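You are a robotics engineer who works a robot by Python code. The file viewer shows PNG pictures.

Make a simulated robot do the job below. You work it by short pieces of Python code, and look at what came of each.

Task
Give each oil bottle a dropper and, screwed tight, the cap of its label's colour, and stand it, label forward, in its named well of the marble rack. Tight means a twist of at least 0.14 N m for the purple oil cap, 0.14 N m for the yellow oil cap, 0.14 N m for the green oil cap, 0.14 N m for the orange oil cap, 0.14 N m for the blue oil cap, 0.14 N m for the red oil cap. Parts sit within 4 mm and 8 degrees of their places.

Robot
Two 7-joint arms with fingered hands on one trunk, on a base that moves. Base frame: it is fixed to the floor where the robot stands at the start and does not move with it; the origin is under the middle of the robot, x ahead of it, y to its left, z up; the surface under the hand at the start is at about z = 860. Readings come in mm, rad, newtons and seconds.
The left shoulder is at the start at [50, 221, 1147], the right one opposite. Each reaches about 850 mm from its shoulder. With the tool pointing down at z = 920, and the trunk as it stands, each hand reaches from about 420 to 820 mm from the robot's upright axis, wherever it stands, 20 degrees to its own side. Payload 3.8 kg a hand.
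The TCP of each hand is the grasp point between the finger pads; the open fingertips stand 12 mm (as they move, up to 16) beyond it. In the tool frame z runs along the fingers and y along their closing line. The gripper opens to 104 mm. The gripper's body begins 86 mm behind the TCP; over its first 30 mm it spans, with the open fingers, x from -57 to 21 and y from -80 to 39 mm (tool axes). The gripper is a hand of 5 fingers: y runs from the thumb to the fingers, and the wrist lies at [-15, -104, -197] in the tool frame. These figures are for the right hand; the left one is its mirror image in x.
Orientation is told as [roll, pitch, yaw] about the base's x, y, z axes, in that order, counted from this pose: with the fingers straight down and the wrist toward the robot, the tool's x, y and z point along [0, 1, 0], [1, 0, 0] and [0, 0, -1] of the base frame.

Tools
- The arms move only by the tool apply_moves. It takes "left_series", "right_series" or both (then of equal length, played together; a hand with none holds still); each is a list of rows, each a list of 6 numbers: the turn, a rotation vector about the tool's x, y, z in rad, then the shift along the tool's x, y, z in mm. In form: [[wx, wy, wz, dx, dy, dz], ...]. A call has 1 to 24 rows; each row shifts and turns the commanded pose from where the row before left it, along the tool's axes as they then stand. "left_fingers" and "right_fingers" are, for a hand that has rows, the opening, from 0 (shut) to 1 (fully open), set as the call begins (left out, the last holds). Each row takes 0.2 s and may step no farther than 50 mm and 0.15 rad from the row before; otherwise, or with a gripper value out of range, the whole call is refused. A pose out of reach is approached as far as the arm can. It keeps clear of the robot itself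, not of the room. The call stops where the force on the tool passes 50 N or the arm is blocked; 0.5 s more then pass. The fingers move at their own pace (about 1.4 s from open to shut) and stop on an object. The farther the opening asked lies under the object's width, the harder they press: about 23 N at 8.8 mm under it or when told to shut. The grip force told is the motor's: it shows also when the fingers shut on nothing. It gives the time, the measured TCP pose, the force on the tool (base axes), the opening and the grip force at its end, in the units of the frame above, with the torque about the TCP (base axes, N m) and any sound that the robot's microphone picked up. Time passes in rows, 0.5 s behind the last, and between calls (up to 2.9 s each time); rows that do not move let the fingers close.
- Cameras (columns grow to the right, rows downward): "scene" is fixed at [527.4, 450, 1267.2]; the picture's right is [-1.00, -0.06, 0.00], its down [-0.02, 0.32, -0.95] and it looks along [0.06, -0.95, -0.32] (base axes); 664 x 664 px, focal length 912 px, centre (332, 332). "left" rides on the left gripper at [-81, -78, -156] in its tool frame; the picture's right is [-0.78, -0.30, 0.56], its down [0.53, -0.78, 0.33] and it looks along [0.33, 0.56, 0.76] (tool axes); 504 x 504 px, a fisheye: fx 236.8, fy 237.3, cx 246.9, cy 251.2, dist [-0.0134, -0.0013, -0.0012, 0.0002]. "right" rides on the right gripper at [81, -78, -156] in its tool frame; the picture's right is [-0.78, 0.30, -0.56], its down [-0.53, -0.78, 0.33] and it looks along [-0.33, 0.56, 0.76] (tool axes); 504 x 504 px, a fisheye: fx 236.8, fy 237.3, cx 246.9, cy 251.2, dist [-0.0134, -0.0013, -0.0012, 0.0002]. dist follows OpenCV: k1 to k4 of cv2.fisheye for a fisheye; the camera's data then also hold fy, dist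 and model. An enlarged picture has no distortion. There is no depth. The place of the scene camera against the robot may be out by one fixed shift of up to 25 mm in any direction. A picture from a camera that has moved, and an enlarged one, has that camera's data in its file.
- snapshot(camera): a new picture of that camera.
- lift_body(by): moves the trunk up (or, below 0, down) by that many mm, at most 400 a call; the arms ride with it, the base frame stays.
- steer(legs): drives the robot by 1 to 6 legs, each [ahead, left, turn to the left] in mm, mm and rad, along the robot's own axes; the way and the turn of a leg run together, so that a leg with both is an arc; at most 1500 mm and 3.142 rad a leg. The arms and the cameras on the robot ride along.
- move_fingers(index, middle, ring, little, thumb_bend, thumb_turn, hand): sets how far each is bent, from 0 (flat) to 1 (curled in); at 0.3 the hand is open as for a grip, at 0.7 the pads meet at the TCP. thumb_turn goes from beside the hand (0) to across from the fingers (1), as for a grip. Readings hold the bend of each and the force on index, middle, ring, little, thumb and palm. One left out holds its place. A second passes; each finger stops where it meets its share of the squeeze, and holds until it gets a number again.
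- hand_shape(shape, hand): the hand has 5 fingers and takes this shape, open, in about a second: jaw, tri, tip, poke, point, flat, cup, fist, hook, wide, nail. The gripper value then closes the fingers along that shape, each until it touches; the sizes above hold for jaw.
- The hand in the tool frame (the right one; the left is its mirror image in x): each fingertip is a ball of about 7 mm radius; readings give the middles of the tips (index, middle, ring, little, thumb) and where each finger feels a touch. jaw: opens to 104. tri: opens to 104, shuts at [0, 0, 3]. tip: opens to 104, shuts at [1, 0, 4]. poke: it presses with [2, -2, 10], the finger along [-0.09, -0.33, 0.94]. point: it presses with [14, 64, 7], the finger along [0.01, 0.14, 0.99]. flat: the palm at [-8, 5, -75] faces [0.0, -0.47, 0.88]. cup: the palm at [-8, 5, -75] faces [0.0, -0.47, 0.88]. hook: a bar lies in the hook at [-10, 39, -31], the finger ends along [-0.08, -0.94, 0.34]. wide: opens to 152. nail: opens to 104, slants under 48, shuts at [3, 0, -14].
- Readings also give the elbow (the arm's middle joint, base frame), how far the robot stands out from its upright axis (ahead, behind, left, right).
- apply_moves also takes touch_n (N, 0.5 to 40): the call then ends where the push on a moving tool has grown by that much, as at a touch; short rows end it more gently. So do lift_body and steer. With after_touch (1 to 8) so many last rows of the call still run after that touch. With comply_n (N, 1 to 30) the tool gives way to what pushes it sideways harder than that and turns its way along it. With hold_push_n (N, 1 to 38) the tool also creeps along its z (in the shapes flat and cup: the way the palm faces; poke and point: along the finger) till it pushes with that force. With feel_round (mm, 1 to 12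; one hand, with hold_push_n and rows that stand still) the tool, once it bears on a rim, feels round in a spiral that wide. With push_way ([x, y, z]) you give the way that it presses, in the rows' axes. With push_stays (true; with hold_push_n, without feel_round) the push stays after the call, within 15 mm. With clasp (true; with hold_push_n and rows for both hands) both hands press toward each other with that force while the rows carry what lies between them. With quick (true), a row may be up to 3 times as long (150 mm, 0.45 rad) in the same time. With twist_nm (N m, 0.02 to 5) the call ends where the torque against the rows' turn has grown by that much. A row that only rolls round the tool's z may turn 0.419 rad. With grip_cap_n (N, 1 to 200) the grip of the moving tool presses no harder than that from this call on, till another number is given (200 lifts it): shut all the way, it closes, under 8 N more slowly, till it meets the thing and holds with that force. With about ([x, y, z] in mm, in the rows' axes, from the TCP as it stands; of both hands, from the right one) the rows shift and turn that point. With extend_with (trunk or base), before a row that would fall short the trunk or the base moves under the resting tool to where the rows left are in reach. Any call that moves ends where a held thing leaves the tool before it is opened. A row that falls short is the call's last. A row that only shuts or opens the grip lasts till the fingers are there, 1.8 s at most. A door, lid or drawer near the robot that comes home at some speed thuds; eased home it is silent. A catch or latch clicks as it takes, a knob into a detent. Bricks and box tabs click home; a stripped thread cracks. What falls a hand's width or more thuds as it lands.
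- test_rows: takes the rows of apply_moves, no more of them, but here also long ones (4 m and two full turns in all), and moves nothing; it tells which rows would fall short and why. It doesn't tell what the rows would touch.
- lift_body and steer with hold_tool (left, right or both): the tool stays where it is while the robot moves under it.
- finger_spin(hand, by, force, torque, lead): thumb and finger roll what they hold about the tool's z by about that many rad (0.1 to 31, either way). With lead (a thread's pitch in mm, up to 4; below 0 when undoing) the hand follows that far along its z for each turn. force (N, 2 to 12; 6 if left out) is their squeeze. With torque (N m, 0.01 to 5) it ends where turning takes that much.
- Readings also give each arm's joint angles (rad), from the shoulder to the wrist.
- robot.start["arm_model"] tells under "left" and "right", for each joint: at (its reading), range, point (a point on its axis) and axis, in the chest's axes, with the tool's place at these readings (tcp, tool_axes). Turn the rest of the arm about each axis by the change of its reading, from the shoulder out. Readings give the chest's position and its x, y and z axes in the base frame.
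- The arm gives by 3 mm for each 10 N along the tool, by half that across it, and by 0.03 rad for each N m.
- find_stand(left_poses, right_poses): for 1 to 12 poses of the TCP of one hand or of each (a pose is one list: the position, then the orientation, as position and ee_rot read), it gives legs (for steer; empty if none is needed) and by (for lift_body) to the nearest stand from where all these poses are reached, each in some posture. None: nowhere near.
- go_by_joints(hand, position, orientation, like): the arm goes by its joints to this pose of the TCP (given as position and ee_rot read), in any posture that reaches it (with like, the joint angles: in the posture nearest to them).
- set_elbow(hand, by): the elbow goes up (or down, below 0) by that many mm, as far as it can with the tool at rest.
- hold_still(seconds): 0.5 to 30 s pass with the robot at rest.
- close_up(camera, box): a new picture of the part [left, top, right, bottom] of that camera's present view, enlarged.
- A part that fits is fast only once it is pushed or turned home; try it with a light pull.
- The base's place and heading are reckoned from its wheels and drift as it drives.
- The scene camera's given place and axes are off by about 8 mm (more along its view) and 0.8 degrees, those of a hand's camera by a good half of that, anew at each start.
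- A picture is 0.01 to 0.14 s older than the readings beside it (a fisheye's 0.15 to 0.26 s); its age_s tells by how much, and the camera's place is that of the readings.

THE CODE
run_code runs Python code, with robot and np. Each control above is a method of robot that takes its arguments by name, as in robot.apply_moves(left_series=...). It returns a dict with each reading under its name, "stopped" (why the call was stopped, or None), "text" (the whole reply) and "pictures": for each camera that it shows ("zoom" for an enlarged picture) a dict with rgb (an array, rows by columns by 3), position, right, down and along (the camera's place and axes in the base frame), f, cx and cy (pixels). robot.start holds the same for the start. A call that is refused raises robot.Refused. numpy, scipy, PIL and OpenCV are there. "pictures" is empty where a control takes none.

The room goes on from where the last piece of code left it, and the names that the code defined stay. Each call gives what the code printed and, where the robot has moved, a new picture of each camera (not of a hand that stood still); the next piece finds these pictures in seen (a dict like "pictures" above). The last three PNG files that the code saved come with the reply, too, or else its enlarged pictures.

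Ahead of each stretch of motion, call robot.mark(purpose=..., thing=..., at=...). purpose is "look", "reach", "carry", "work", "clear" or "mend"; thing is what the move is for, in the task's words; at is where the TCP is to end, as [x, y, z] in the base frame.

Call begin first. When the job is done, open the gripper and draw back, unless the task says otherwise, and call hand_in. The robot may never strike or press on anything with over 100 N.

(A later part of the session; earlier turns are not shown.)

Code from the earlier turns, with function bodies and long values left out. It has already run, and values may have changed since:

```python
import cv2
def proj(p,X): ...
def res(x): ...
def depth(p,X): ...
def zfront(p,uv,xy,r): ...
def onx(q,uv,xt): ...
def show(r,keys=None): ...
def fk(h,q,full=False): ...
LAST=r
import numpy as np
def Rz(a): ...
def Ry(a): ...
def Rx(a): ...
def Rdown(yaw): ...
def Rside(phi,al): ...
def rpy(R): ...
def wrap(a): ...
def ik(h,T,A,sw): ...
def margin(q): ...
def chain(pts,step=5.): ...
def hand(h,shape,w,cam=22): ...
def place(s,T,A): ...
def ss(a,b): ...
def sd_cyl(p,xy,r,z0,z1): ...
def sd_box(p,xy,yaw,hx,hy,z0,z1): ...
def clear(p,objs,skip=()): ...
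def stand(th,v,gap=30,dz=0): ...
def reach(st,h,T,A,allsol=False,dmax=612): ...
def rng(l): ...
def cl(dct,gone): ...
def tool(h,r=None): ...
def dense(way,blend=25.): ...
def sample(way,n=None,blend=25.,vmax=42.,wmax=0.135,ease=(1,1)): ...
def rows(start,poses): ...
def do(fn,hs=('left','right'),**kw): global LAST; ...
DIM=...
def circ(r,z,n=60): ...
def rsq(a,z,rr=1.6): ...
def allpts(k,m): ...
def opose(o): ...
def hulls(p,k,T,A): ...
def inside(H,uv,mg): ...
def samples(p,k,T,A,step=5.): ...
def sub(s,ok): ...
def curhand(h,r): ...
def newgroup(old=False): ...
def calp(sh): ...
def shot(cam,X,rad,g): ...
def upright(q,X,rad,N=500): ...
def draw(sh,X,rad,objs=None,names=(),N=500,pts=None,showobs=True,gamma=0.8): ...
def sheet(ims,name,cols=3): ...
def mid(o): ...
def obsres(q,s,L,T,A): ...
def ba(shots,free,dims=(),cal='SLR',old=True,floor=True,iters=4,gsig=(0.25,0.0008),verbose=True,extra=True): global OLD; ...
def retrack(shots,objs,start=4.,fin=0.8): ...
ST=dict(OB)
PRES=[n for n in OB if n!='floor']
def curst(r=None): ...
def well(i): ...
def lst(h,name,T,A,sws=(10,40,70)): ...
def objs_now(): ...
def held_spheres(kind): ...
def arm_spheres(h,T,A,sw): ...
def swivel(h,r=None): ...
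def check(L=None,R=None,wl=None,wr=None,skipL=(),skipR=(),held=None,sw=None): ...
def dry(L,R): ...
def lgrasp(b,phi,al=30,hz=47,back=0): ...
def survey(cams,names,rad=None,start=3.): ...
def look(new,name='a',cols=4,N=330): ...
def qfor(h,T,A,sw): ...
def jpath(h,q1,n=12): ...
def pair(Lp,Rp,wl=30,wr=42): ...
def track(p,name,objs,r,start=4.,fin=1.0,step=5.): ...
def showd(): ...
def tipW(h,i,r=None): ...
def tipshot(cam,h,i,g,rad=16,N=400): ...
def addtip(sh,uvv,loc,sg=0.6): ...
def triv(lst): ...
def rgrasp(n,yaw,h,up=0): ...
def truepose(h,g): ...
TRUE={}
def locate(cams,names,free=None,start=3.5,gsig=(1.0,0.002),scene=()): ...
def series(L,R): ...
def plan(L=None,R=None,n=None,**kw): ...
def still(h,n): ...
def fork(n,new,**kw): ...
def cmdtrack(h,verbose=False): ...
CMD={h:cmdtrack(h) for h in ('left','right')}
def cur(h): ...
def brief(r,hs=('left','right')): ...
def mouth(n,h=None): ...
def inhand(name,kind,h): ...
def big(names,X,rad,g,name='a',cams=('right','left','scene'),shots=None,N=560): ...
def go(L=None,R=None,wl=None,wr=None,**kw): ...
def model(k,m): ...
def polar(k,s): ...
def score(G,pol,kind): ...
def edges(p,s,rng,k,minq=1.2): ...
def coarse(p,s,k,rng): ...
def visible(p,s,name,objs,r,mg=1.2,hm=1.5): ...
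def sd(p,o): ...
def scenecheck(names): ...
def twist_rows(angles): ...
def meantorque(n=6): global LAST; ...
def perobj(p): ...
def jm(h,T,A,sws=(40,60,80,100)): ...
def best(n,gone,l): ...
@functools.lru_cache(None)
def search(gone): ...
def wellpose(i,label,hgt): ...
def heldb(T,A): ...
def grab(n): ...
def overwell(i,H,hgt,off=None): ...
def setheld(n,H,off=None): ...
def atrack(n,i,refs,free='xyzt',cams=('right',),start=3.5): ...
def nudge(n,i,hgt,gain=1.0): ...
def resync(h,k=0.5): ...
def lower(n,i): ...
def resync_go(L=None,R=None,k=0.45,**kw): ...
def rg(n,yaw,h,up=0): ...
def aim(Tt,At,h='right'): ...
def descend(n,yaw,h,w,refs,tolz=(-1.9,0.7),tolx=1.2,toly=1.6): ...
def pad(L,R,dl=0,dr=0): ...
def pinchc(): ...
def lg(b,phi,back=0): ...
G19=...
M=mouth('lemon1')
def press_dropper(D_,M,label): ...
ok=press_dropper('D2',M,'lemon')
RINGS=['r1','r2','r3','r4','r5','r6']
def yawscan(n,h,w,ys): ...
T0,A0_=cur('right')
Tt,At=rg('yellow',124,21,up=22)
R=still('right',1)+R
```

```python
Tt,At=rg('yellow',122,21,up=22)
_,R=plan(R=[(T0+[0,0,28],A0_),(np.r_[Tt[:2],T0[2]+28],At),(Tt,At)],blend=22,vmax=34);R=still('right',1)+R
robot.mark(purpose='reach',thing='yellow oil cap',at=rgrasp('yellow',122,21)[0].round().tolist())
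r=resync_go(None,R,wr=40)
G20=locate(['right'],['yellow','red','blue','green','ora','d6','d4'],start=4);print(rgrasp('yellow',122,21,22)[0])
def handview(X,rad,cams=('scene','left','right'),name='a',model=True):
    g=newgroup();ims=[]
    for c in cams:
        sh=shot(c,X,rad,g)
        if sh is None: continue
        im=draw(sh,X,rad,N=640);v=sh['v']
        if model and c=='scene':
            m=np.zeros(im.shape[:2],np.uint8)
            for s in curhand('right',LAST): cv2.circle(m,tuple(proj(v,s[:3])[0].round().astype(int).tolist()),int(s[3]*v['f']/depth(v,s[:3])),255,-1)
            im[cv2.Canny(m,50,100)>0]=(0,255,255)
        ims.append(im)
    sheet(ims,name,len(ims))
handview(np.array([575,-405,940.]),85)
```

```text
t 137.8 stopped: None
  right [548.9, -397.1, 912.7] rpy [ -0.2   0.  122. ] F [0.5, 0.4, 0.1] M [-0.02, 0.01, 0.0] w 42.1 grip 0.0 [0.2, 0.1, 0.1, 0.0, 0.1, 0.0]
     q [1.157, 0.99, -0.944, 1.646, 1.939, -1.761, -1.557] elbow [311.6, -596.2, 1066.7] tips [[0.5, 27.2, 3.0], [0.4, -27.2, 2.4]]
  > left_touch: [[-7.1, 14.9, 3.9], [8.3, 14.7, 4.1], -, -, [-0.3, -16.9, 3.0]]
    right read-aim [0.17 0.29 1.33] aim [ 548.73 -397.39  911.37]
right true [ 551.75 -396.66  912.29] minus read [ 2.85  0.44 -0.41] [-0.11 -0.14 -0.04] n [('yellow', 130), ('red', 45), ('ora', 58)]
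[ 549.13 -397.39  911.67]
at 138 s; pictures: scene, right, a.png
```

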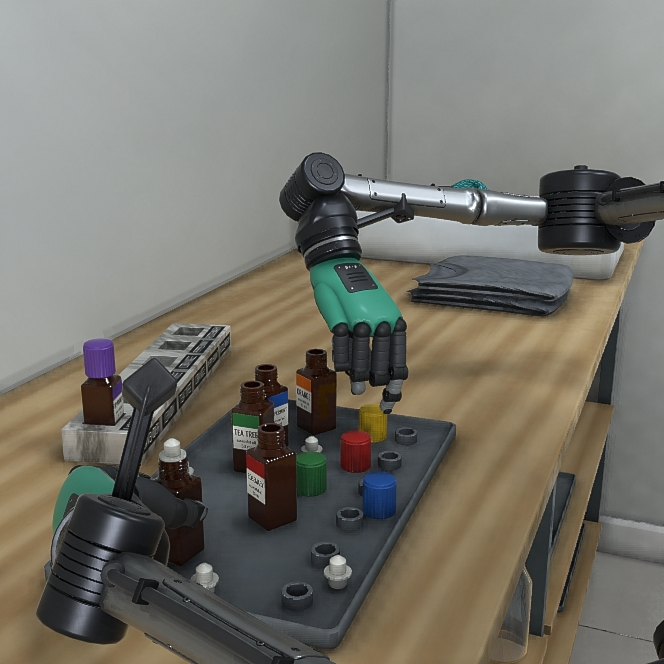

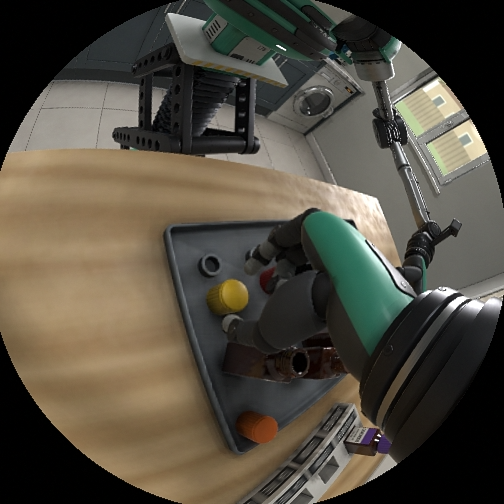

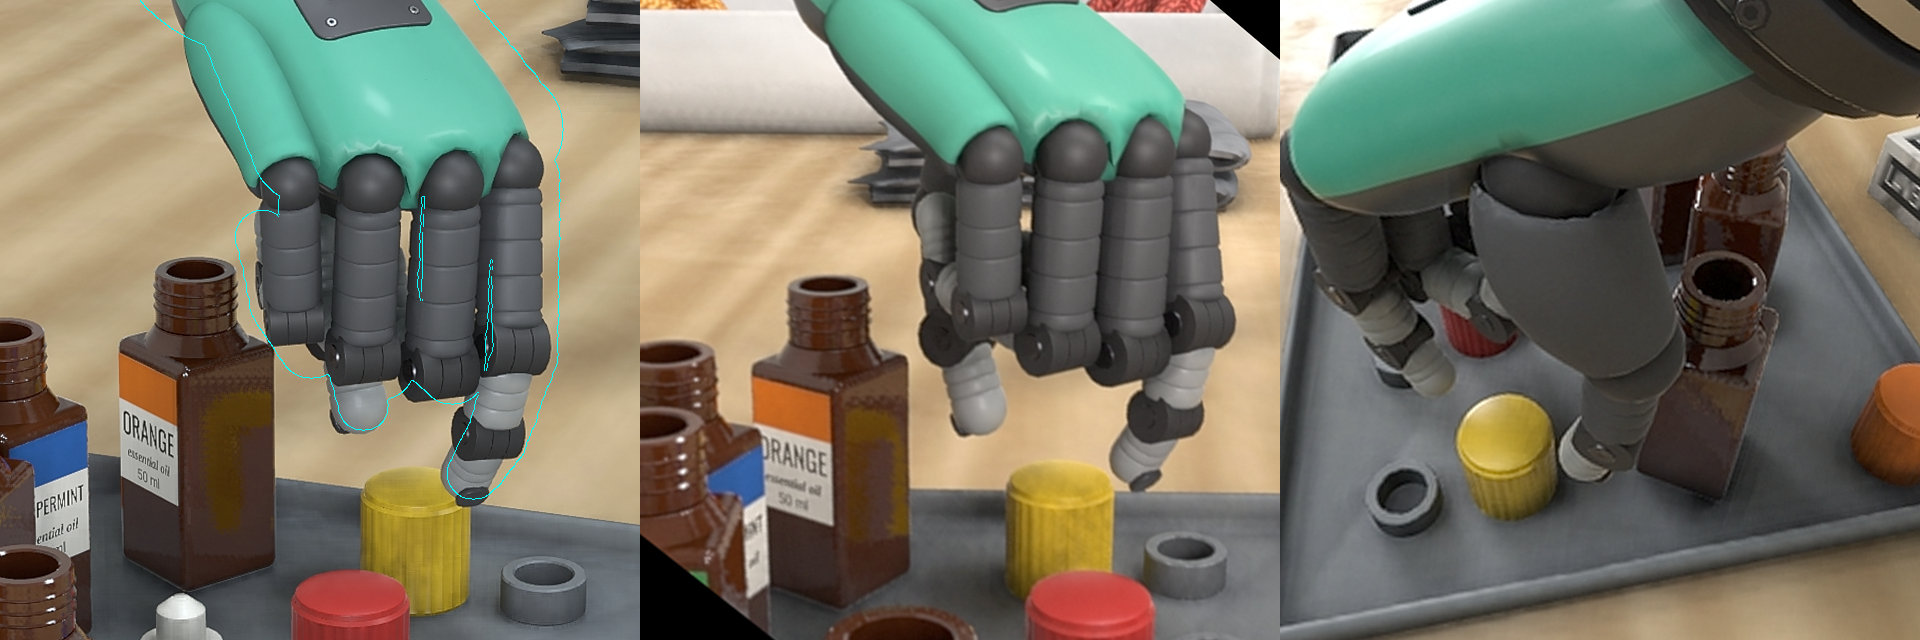

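```python
ok=descend('yellow',122,21,39,['red','ora','orange'],tolz=(-3,2),tolx=1.5,toly=2.5)
if ok: r=go(None,still('right',3),wr=0,grip_cap_n=10)
big(['yellow'],mid(ST['yellow'])+[0,0,6],40,newgroup())
```

```text
t 139.7 stopped: None
  right [547.2, -398.9, 890.4] rpy [  0.2  -0.2 121.9] F [-1.1, 0.3, -1.0] M [0.0, 0.0, 0.0] w 40.2 grip 0.1 [0.1, 0.0, 0.0, 0.0, 0.0, 0.0]
     q [1.119, 0.988, -0.956, 1.637, 1.916, -1.733, -1.585] elbow [310.2, -595.5, 1060.9] tips [[-0.5, 26.6, 3.4], [0.6, -27.2, 3.5]]
  > left_touch: [[-9.4, 14.8, 4.1], [9.3, 15.1, 4.4], -, -, [0.1, -16.8, 2.5]]
    right read-aim [ 1.01 -0.91  1.06] aim [ 546.19 -397.99  889.34]
right true [ 548.9  -398.13  888.78] minus read [ 1.7   0.77 -1.62] [0.01 0.04 0.12] n [('yellow', 143), ('ora', 61), ('orange', 107)]
error base [-0.23 -0.74 -0.89] tool [ 0.59 -0.51  0.89]
t 141.4 stopped: None
  right [547.2, -398.7, 890.4] rpy [  0.2  -0.2 121.9] F [-0.6, -0.2, 0.3] M [0.01, -0.02, -0.02] w 26.2 grip 10.0 [8.0, 0.0, 0.1, 0.0, 8.0, 0.0]
     q [1.119, 0.988, -0.956, 1.637, 1.916, -1.733, -1.585] elbow [310.2, -595.5, 1060.9] tips [[-1.0, 19.3, 3.7], [0.5, -18.3, 3.7]]
  > left_mean force: [0.14, -0.1, 0.23]
  > left_touch: [[-8.9, 14.0, 4.5], [8.8, 15.3, 3.7], -, -, [-0.1, -16.9, 2.6]]
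  > right_mean force: [0.07, -0.01, 0.06]
  > right_touch: [[0.8, 16.3, 2.9], -, -, -, [0.1, -13.0, 2.4]]
    right read-aim [ 0.71 -0.44  0.74] aim [ 546.49 -398.26  889.66]
at 141 s; pictures: scene, right, a.png
```

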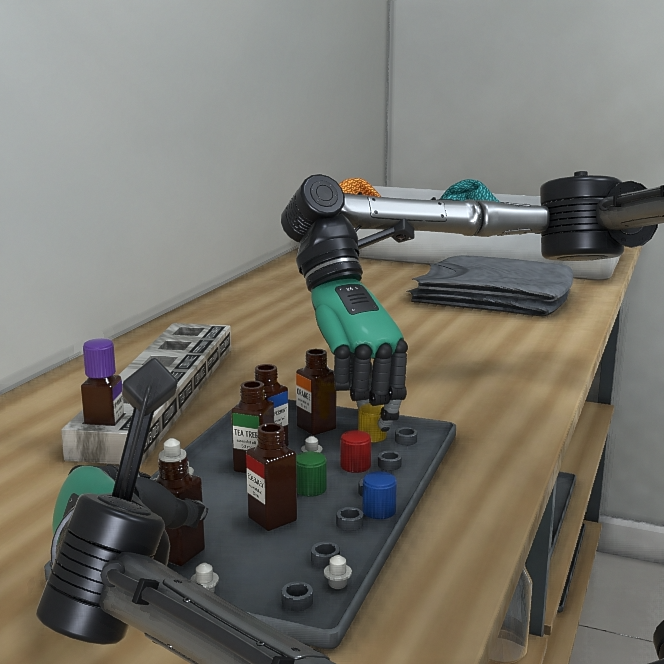

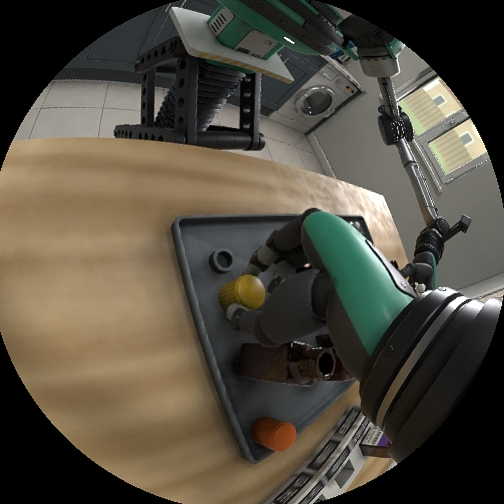

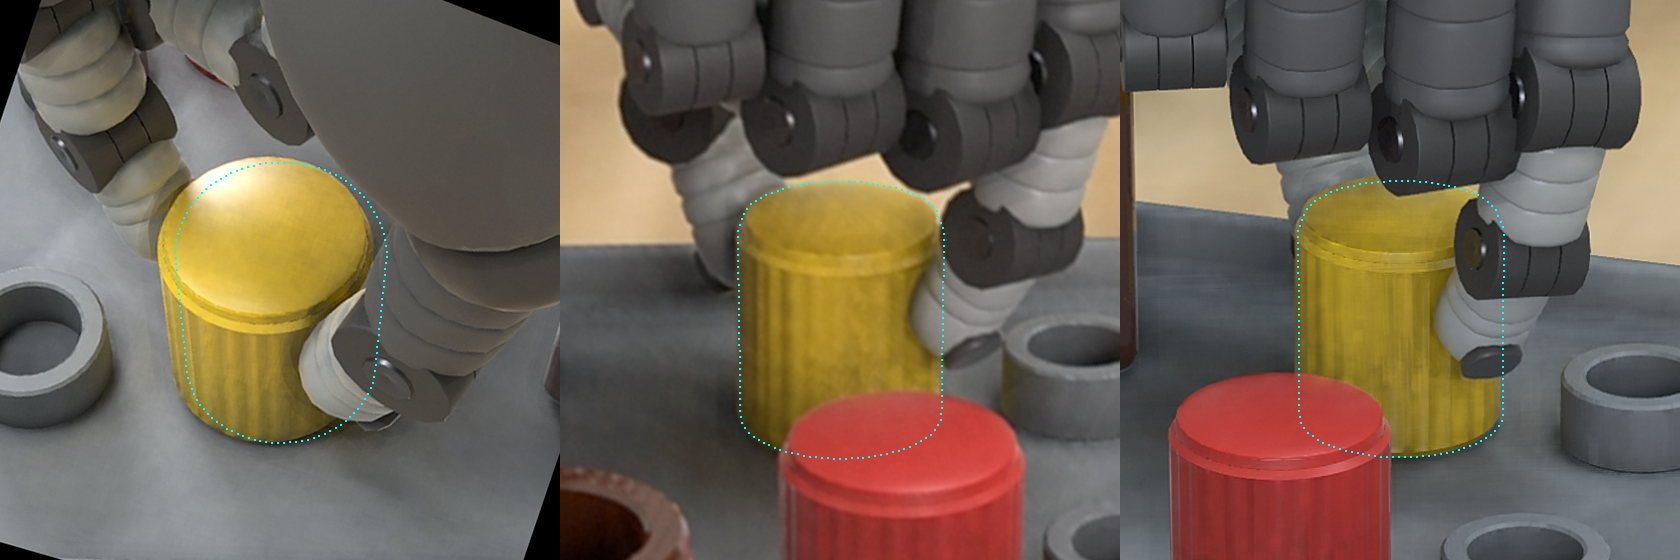

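```python
PRES.remove('yellow');OFF=np.array([0.8,0.,-1.])
def carry_cap(M,yaw,h,label,L=None,dl=0,**kw):
    T0,A0_=cur('right');A1=Rdown(yaw);Th=M+[0,0,14.7+4.5+h]-A1@pinchc()-OFF
    _,R=plan(R=[(np.r_[T0[:2],Th[2]+6],A0_),(Th+[0,0,6],A1),(Th,A1)],blend=20,vmax=32)
    if L: L,R=pad(L,R,dl=dl)
    check(L,R,held='c',skipR=['floor'],skipL=['floor'],**kw);return L,R,dry(L,R)
L,R,ok=carry_cap(M,90,20.5,'lemon')
if ok:
    robot.mark(purpose='carry',thing='yellow oil cap to the lemon oil bottle',at=R[-1][0].round().tolist())
    r=resync_go(None,R);inhand('C2','c',21)
    G21=locate(['left','right'],['C2','lemon2','rose','d5','green','tea','d3'],free={'C2':'xzt','lemon2':'xt'},scene=['C2'],start=4)
    M=mouth('lemon2');big(['C2','lemon2'],M+[0,0,15],40,G21[0]['g'],shots=G21);print(M)
```

```text
right sw 70 clear [(9, 'r6'), (19, 'ora'), (28, 'ora'), (40, 'ora'), (51, 'ora'), (52, 'ora'), (61, 'pep'), (50, 'tea'), (45, 'tea'), (39, 'rose'), (31, 'rose'), (35, 'rose'), (23, 'lemon2'), (13, 'lemon2'), (10, 'lemon2'), (7, 'lemon2')] 
   joint margin [0.26, 0.24, 0.21, 0.17, 0.18, 0.23, 0.28, 0.33, 0.38, 0.42, 0.47, 0.51, 0.54, 0.57, 0.58, 0.59]
hand-hand [218, 221, 228, 238, 236, 210, 186, 164, 144, 121, 98, 78, 63, 57, 49, 47]
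['every row is in reach']
t 145.0 stopped: None
  right [699.4, -163.3, 995.3] rpy [ 0.2 -0.1 90.5] F [0.5, 0.0, 0.4] M [-0.01, 0.02, 0.0] w 26.5 grip 9.8 [7.7, 0.0, 0.0, 0.1, 7.7, 0.0]
     q [1.51, 0.288, -1.052, 1.133, 1.688, -1.48, -0.869] elbow [447.1, -432.5, 1102.7] tips [[1.2, 19.9, 3.6], [0.3, -18.1, 2.4]]
  > left_touch: [[-8.5, 15.9, 3.8], [9.3, 15.3, 3.7], -, -, [-0.3, -17.3, 2.6]]
  > right_touch: [[1.0, 15.6, 4.1], -, -, -, [-0.3, -13.2, 3.3]]
    right read-aim [-0.65 -0.97  0.76] aim [ 700.05 -162.33  994.54]
left true [ 703.14 -158.89  912.27] minus read [0.34 1.31 1.27] [ 0.07 -0.12  0.04] n [('C2', 134), ('lemon2', 46), ('rose', 151), ('green', 37), ('tea', 78), ('d3', 57)]
right true [ 700.62 -164.6   996.52] minus read [ 1.22 -1.3   1.22] [-0.13  0.01  0.12] n [('C2', 124), ('lemon2', 46), ('rose', 107), ('d5', 31), ('green', 69), ('tea', 69), ('d3', 35)]
C2 [ 702.6  -161.03] z 971.09 yaw 0 tilt [-1.12  0.36] sd [0.07 0.16 0.11 0.01 0.  ]
lemon2 [ 702.9  -163.11] z 865.07 yaw -115.9 tilt [-0.59 -1.4 ] sd [0.16 0.13 0.   0.  ]
[ 700.82 -162.24  950.21]
at 145 s; pictures: scene, right, a.png
```

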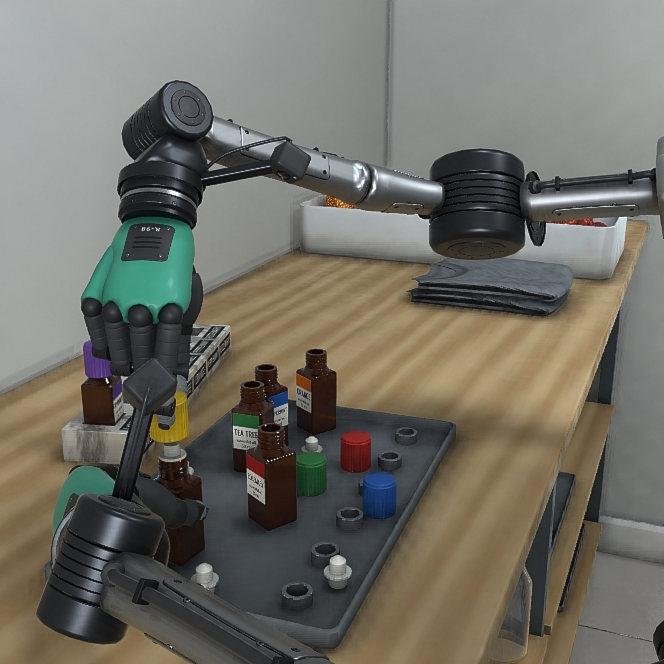

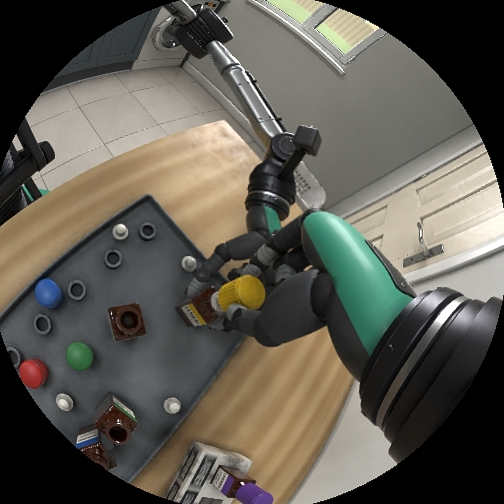

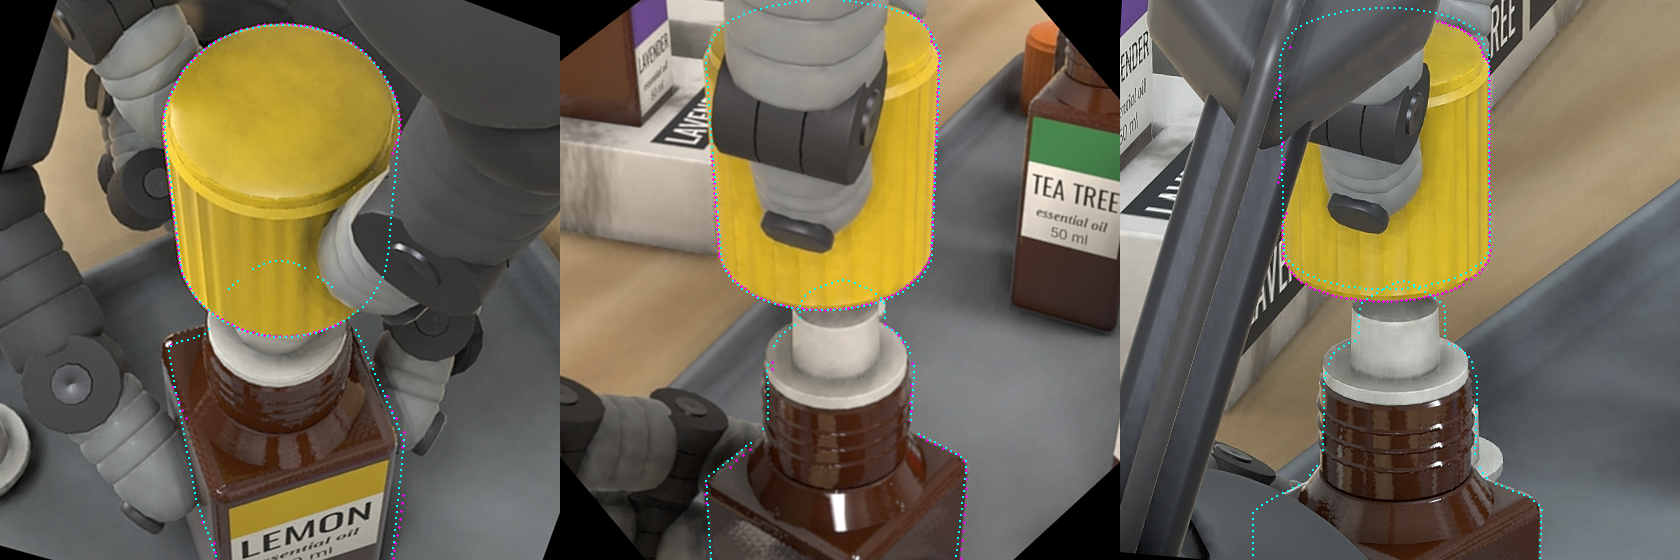

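```python
ST['lemon2'].update(xy=ST['lemon1']['xy'].copy(),tilt=np.zeros(2))
for _ in range(2):
    G21=locate(['left','right'],['C2','lemon2','rose','d5','green','tea','d3'],free={'C2':'xzt','lemon2':'xyzt'},scene=['C2','lemon2'],start=2.5)
M=mouth('lemon2');big(['C2','lemon2'],M+[0,0,15],40,G21[0]['g'],shots=G21);print(M)
```

```text
left true [ 703.15 -158.99  911.91] minus read [0.35 1.21 0.91] [-0.01 -0.06  0.03] n [('C2', 134), ('lemon2', 55), ('rose', 152), ('green', 37), ('tea', 77), ('d3', 57)]
right true [ 700.59 -164.61  996.46] minus read [ 1.19 -1.31  1.16] [-0.13 -0.01  0.13] n [('C2', 125), ('lemon2', 53), ('rose', 107), ('d5', 31), ('green', 69), ('tea', 68), ('d3', 35)]
C2 [ 702.69 -161.05] z 970.85 yaw 0 tilt [-1.52  0.59] sd [0.08 0.16 0.11 0.01 0.  ]
lemon2 [ 701.03 -162.14] z 865.1 yaw -117.4 tilt [-0.51  0.09] sd [0.09 0.13 0.39 0.09 0.   0.  ]
left true [ 703.14 -158.98  912.01] minus read [0.34 1.22 1.01] [ 0.02 -0.09  0.04] n [('C2', 134), ('lemon2', 53), ('rose', 151), ('green', 37), ('tea', 77), ('d3', 57)]
right true [ 700.59 -164.57  996.43] minus read [ 1.19 -1.27  1.13] [-0.14  0.    0.13] n [('C2', 125), ('lemon2', 55), ('rose', 107), ('d5', 31), ('green', 69), ('tea', 68), ('d3', 35)]
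C2 [ 702.65 -161.05] z 970.95 yaw 0 tilt [-1.4   0.52] sd [0.07 0.16 0.11 0.01 0.  ]
lemon2 [ 701.18 -162.42] z 864.71 yaw -117.1 tilt [0.25 0.21] sd [0.08 0.13 0.45 0.09 0.   0.  ]
[ 701.49 -162.78  949.89]
at 145 s; pictures: a.png
```

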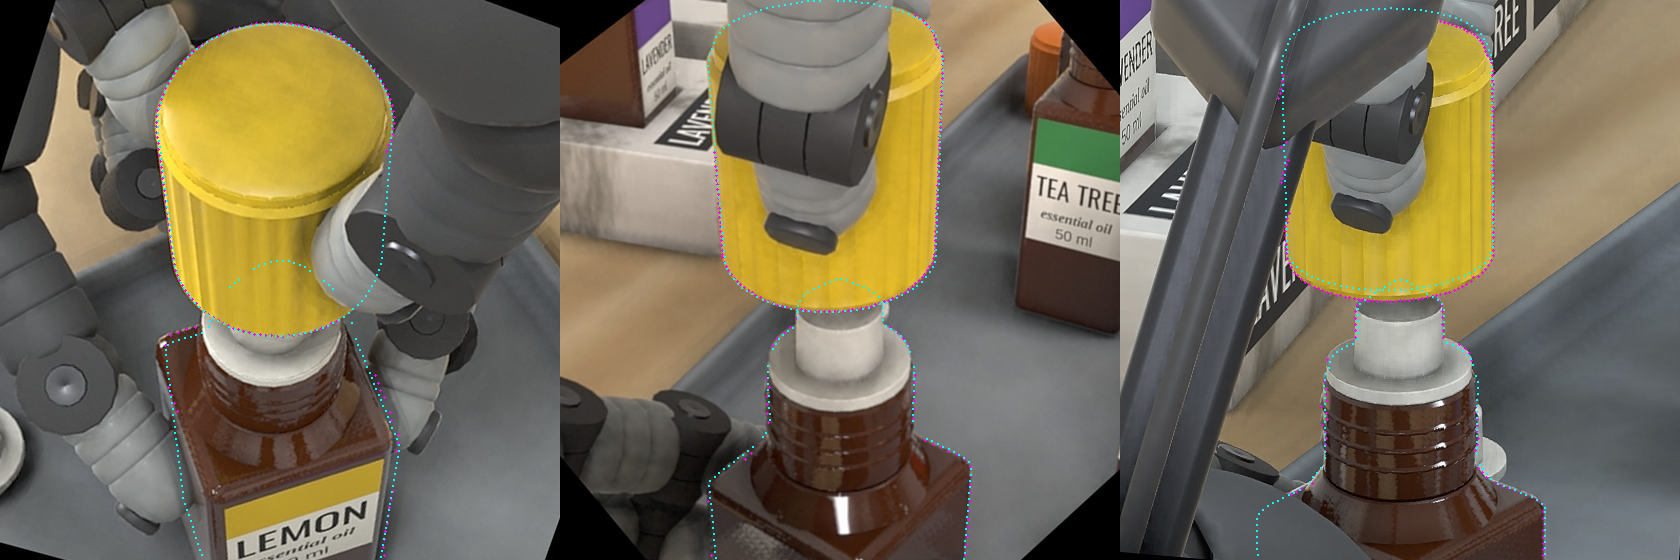

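```python
def set_cap(C,M,d,label):
    T0,A0_=cur('right');dxy=np.r_[d+0.3*(tool('right')[0]-T0)[:2],0];z0=tool('right')[0][2];h0=ST[C]['z']-M[2]
    R=[(T0+dxy+[0,0,-z],A0_) for z in [2,6,11]+[h0+z for z in(-4,-1,1.5,4,6,8,10)]]
    robot.mark(purpose='work',thing=f'set the {label} oil cap on its bottle',at=(T0+dxy-[0,0,h0+5]).round().tolist())
    r=go(None,R,touch_n=3);dz=z0-tool('right')[0][2];print('cap below mouth by',dz-h0);ST[C]['z']-=dz;ST[C]['xy']+=d;return dz-h0
def resid(shots):
    print([(s['c'],n,len(ob['a']),round(float(np.median(np.abs(obsres(calp(s),ob,allpts(ST[n]['k'],DIM),*opose(ST[n]))))),2)) for s in shots for n,ob in s['obs'].items()])
resid(G21);look([s for s in G21 if s['c']=='R'],'b',4,330)
M=np.array([701.3,-161.8,950.2]);ST['C2']['z']=970.2
set_cap('C2',M,np.array([-1.3,-0.8]),'yellow')
G22=locate(['left','right'],['C2','rose','d5','green','tea','d3'],free={'C2':'xzt'},scene=['C2'],start=3)
big(['C2'],M,32,G22[0]['g'])
```

```text
[('L', 'C2', 134, 0.04), ('L', 'lemon2', 53, 0.21), ('L', 'rose', 151, 0.17), ('L', 'green', 37, 0.05), ('L', 'tea', 77, 0.09), ('L', 'd3', 57, 0.05), ('R', 'C2', 125, 0.07), ('R', 'lemon2', 55, 0.36), ('R', 'rose', 107, 0.15), ('R', 'd5', 31, 0.06), ('R', 'green', 69, 0.07), ('R', 'tea', 68, 0.3), ('R', 'd3', 35, 0.13), ('S', 'C2', 135, 0.46), ('S', 'lemon2', 134, 0.09)]
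t 147.5 stopped: stopped in row 10 (right hand): the force on the tool changed by as much as was asked; the commanded pose now lies on the row's line, as far along as the tool got
  right [697.6, -162.3, 970.2] rpy [ 0.1 -0.1 90.5] F [0.4, 0.5, 1.9] M [0.03, 0.01, -0.02] w 26.3 grip 9.3 [8.3, 0.0, 0.0, 0.0, 8.0, 0.1]
     q [1.471, 0.311, -1.084, 1.161, 1.689, -1.433, -0.887] elbow [445.0, -442.0, 1092.1] tips [[1.2, 19.9, 3.6], [0.3, -18.1, 2.4]]
  > left_touch: [[-9.4, 14.3, 4.4], [7.9, 14.9, 4.3], -, -, [0.2, -17.1, 3.1]]
  > right_touch: [[1.8, 16.2, 4.0], -, -, -, [-0.4, -12.9, 3.0]]
  > stopped in row 10 (right hand): the force on the tool changed by as much as was asked; the commanded pose now lies on the row's line, as far along as the tool got
    right read-aim [-0.75  1.43  0.32] aim [ 698.35 -163.73  969.88]
cap below mouth by 5.099999999999909
left true [ 703.07 -158.98  912.12] minus read [0.47 1.32 1.12] [ 0.08 -0.01  0.04] n [('C2', 116), ('rose', 154), ('green', 37), ('tea', 79), ('d3', 57)]
right true [ 698.15 -162.71  969.51] minus read [ 0.55 -0.41 -0.69] [-0.1  -0.03  0.11] n [('C2', 126), ('rose', 102), ('d5', 31), ('green', 77), ('tea', 83), ('d3', 47)]
C2 [ 700.8  -161.21] z 944.91 yaw 0 tilt [-0.35 -0.11] sd [0.07 0.14 0.07 0.01 0.  ]
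at 147 s; pictures: scene, right, b.png, a.png
```

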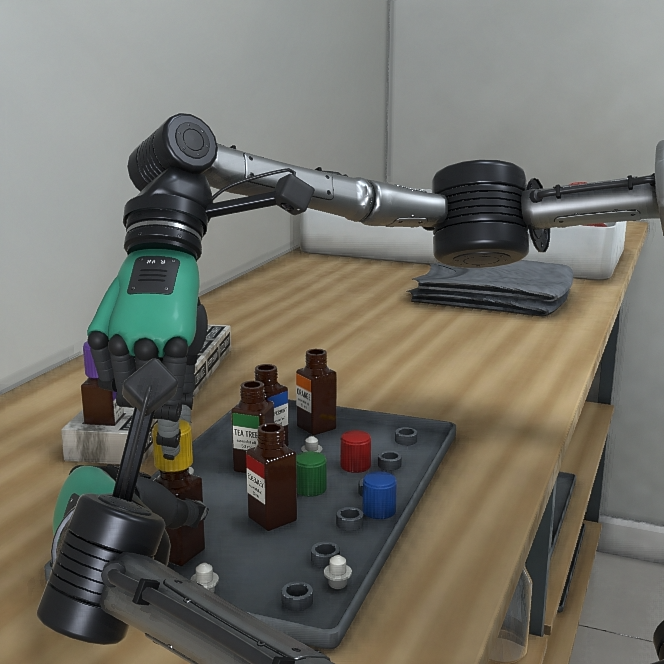

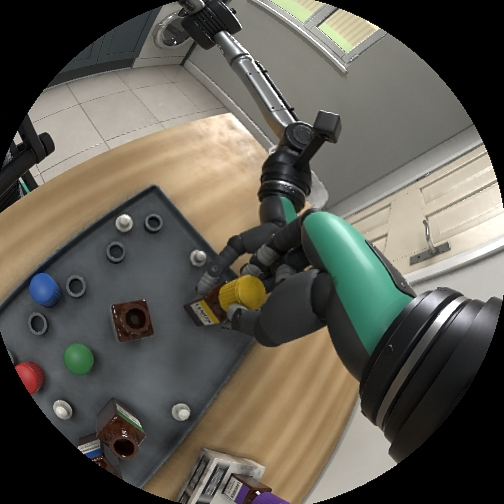

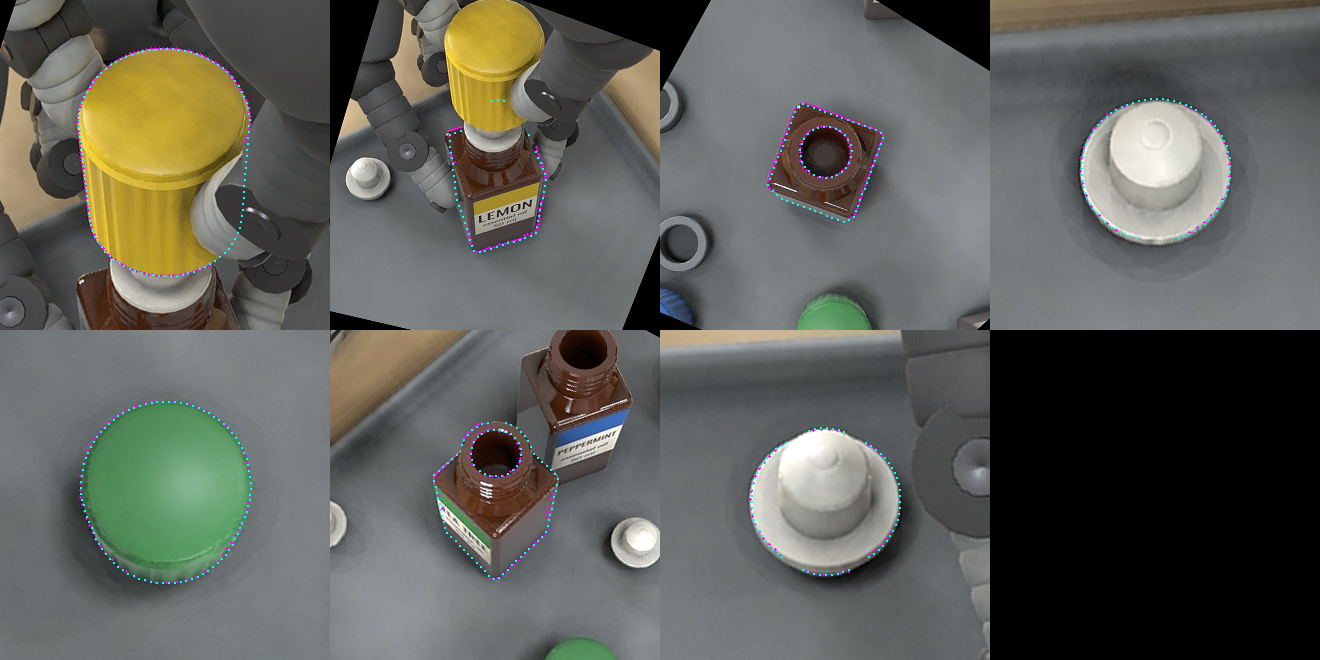

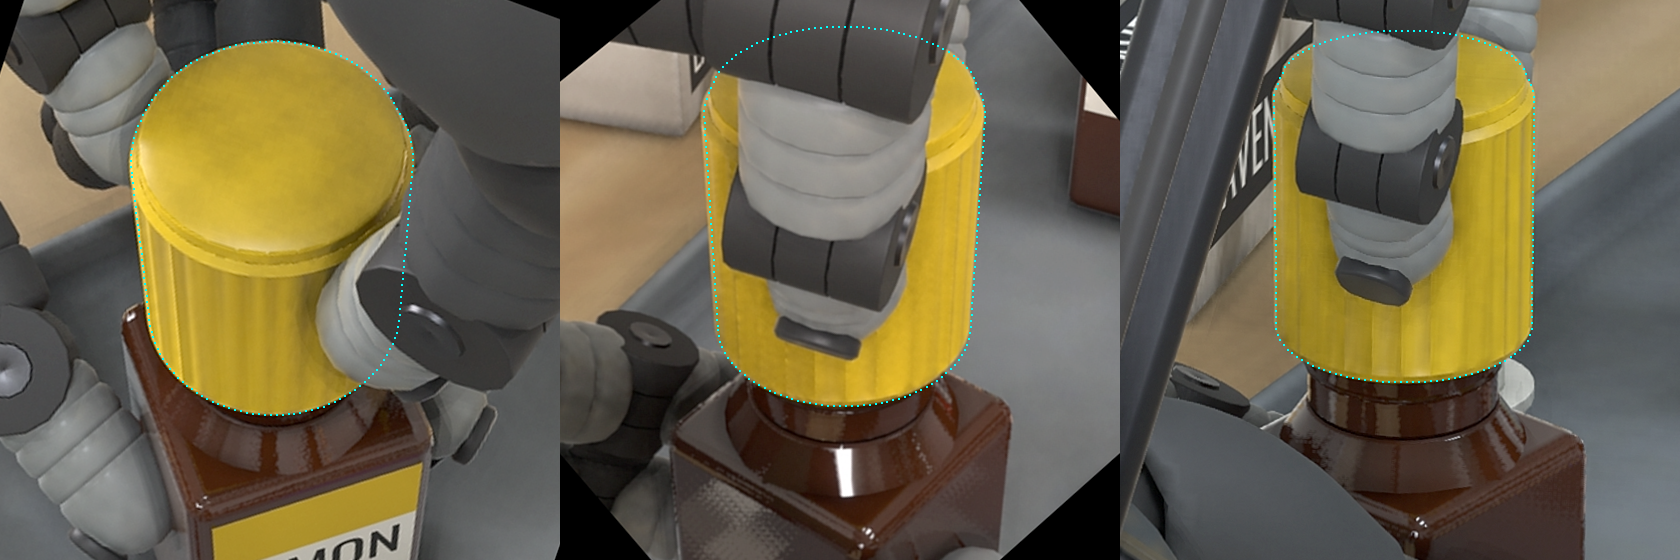

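```python
def capoffset(C):
    T,A=TRUE['right'][:2];e=(np.array([*ST[C]['xy'],ST[C]['z']+20])-T)@A;print('cap in tool',e);return e
def recentre(C,w=34,yaw=None):
    e=capoffset(C);T0,A0_=cur('right');d=A0_@np.r_[e[:2]-[-0.3,0.5],0]
    return go(None,[(T0,A0_),(T0+d*0.7,A0_),(T0+d,A0_)],wr=w)
robot.mark(purpose='work',thing='screw the yellow oil cap tight',at=(cur('right')[0]-[0,0,7]).round().tolist())
r=recentre('C2')
r=do('finger_spin',hand='right',by=15,force=9,torque=0.09,lead=3.8);CMD['right']=tool('right')
ST['C2']['z']=938
G23=locate(['left','right'],['C2','rose','d5','green','tea','d3'],free={'C2':'xzt'},scene=['C2'],start=4);capoffset('C2')
big(['C2'],M-[0,0,5],40,G23[0]['g'])
```

```text
cap in tool [-2.67  1.47  4.59]
t 149.2 stopped: None
  right [700.7, -161.7, 969.4] rpy [ 0.1 -0.1 90.5] F [-0.3, -0.6, 0.1] M [0.04, 0.01, 0.0] w 35.9 grip 0.1 [0.0, 0.0, 0.0, 0.1, 0.0, 0.0]
     q [1.477, 0.298, -1.084, 1.14, 1.688, -1.435, -0.895] elbow [445.1, -437.1, 1093.7] tips [[0.5, 24.1, 4.2], [0.6, -23.3, 3.0]]
  > left_touch: [[-9.0, 14.2, 3.8], [9.1, 15.1, 4.6], -, -, [0.2, -17.4, 2.9]]
    right read-aim [-0.01  1.05 -0.48] aim [ 700.71 -162.75  969.88]
t 185.7 stopped: the twist at the wrist rose to the torque asked for
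  left [702.7, -160.3, 910.8] rpy [-63.   -0.1 -26.4] F [0.4, 0.0, -0.1] M [0.04, -0.01, -0.01] w 27.3 grip 14.7 [6.7, 6.9, 0.0, 0.0, 13.7, 0.0]
     q [1.075, 0.7, -1.087, 1.415, 2.128, -0.705, 0.106] elbow [420.1, 240.5, 1013.5] tips [[-7.6, 20.4, 4.2], [7.9, 20.5, 4.6], [-0.6, -22.1, 1.6]]
  right [700.9, -161.7, 961.8] rpy [ 0.3 -0.1 90.1] F [-1.0, 0.3, 0.2] M [-0.01, 0.0, 0.04] w 35.4 grip 0.1 [0.1, 0.1, 0.0, 0.0, 0.1, 0.0]
     q [1.463, 0.302, -1.086, 1.145, 1.681, -1.424, -0.895] elbow [443.5, -437.3, 1090.5] tips [[0.6, 23.0, 4.1], [-0.7, -23.6, 1.9]]
  > left_mean force: [-0.09, -0.3, -0.07]
  > left_touch: [[-7.6, 15.8, 4.4], [8.1, 14.5, 3.9], -, -, [-1.0, -16.9, 3.2]]
  > right_mean force: [0.22, 0.48, 0.17]
  > fingers rolled: 12.025
  > strokes: 17
left true [ 703.06 -159.02  911.81] minus read [0.36 1.28 1.01] [0.07 0.01 0.03] n [('C2', 82), ('rose', 149), ('green', 37), ('tea', 79), ('d3', 57)]
right true [ 701.17 -161.41  960.89] minus read [ 0.27  0.29 -0.91] [-0.04 -0.08  0.11] n [('C2', 137), ('rose', 102), ('d5', 31), ('green', 46), ('tea', 91), ('d3', 49)]
C2 [ 702.16 -162.37] z 937.92 yaw 0 tilt [0.73 1.98] sd [0.07 0.14 0.07 0.01 0.  ]
cap in tool [-1.   -0.96  2.97]
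at 186 s; pictures: scene, right, a.png
```

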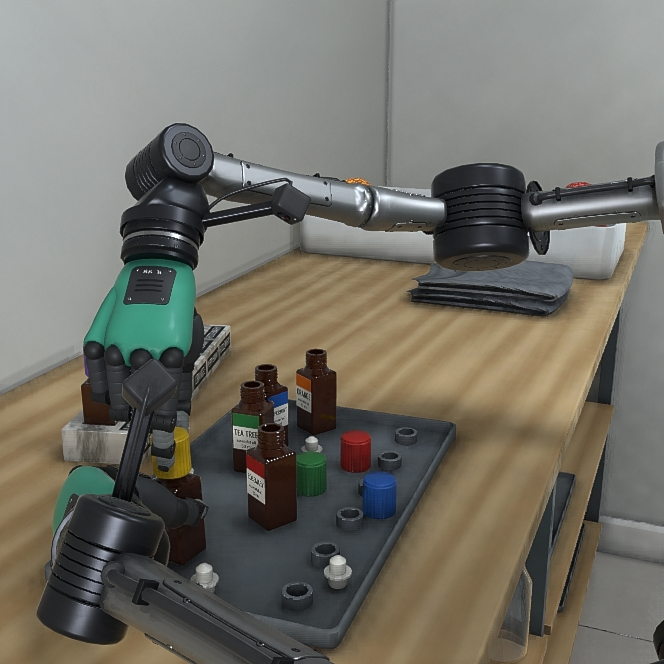

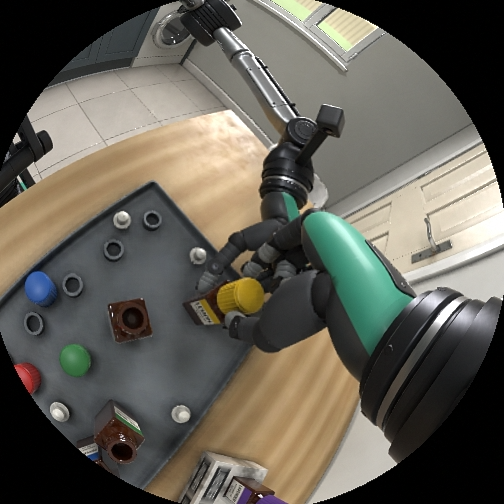

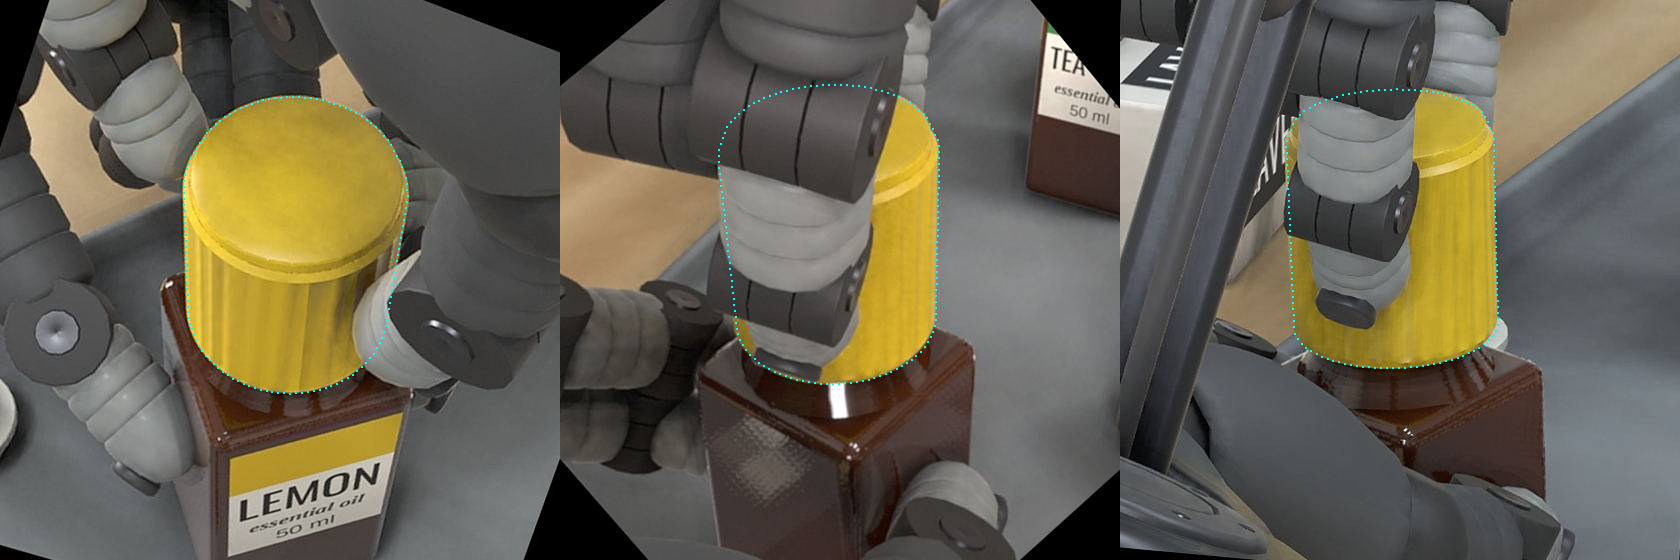

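```python
def tighten(label,lim=0.18):
    r=go(None,still('right',2),wr=0,grip_cap_n=24)
    y0=np.degrees(LAST['right_ee_rot'][2])
    r=go(None,twist_rows(np.arange(1,25)*0.04),twist_nm=lim);CMD['right']=tool('right') if r['stopped'] else CMD['right']
    print('turned',y0-np.degrees(LAST['right_ee_rot'][2]),'left',r['left_wrist_torque'],r['left_force'],r['left_finger forces']);return r
r=tighten('yellow');meantorque(3)
big([],M-[0,0,10],45,newgroup())
```

```text
t 187.2 stopped: None
  right [701.2, -161.8, 961.4] rpy [ 0.3 -0.2 90. ] F [0.7, -0.7, -0.2] M [0.02, -0.04, -0.09] w 23.7 grip 22.7 [20.3, 0.0, 0.1, 0.0, 20.3, 0.0]
     q [1.463, 0.302, -1.086, 1.147, 1.681, -1.421, -0.892] elbow [443.5, -437.3, 1090.5] tips [[3.9, 17.5, 3.8], [1.3, -18.9, 2.7]]
  > left_mean force: [-0.28, 0.16, 0.23]
  > left_touch: [[-8.0, 13.5, 4.4], [9.0, 14.5, 4.3], -, -, [-1.1, -17.9, 2.8]]
  > right_mean force: [-0.04, -0.2, 0.04]
  > right_touch: [[3.7, 14.1, 4.3], -, -, -, [0.6, -14.2, 3.9]]
    right read-aim [ 0.3 -0.1 -0.4] aim [ 700.9 -161.7  961.8]
t 190.2 stopped: stopped in row 10 (right hand): the torque grew by the amount asked; the commanded pose is now the measured one
  right [701.1, -161.9, 961.7] rpy [ 0.   0.1 70.1] F [0.0, -0.1, 0.2] M [0.02, 0.0, 0.22] w 23.0 grip 22.4 [21.9, 0.1, 0.1, 0.0, 22.4, 0.0]
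     q [1.428, 0.408, -1.107, 1.372, 1.511, -1.265, -0.457] elbow [428.9, -469.3, 1082.0] tips [[3.9, 17.5, 3.8], [-1.7, -18.1, 3.0]]
  > left_touch: [[-8.7, 15.6, 3.5], [8.0, 16.5, 3.7], -, -, [1.0, -16.3, 2.8]]
  > right_touch: [[3.0, 14.0, 3.4], -, -, -, [0.1, -13.7, 1.4]]
  > stopped in row 10 (right hand): the torque grew by the amount asked; the commanded pose is now the measured one
    right read-aim [ 0.45 -0.38 -0.1 ] aim [ 700.65 -161.52  961.8 ]
turned 19.938931270552644 left [0.02, 0.04, -0.18] [0.0, -1.2, 1.0] [7.1, 8.5, 0.0, 0.1, 15.3, 0.1]
right [0.31 0.26 0.3 ] mean M [-0.01 -0.03  0.29] F [-0.37 -0.77  0.27]
left [-0.27 -0.28 -0.31] mean M [-0.03 -0.02 -0.29] F [0.73 0.3  1.9 ]
at 192 s; pictures: scene, right, a.png
```

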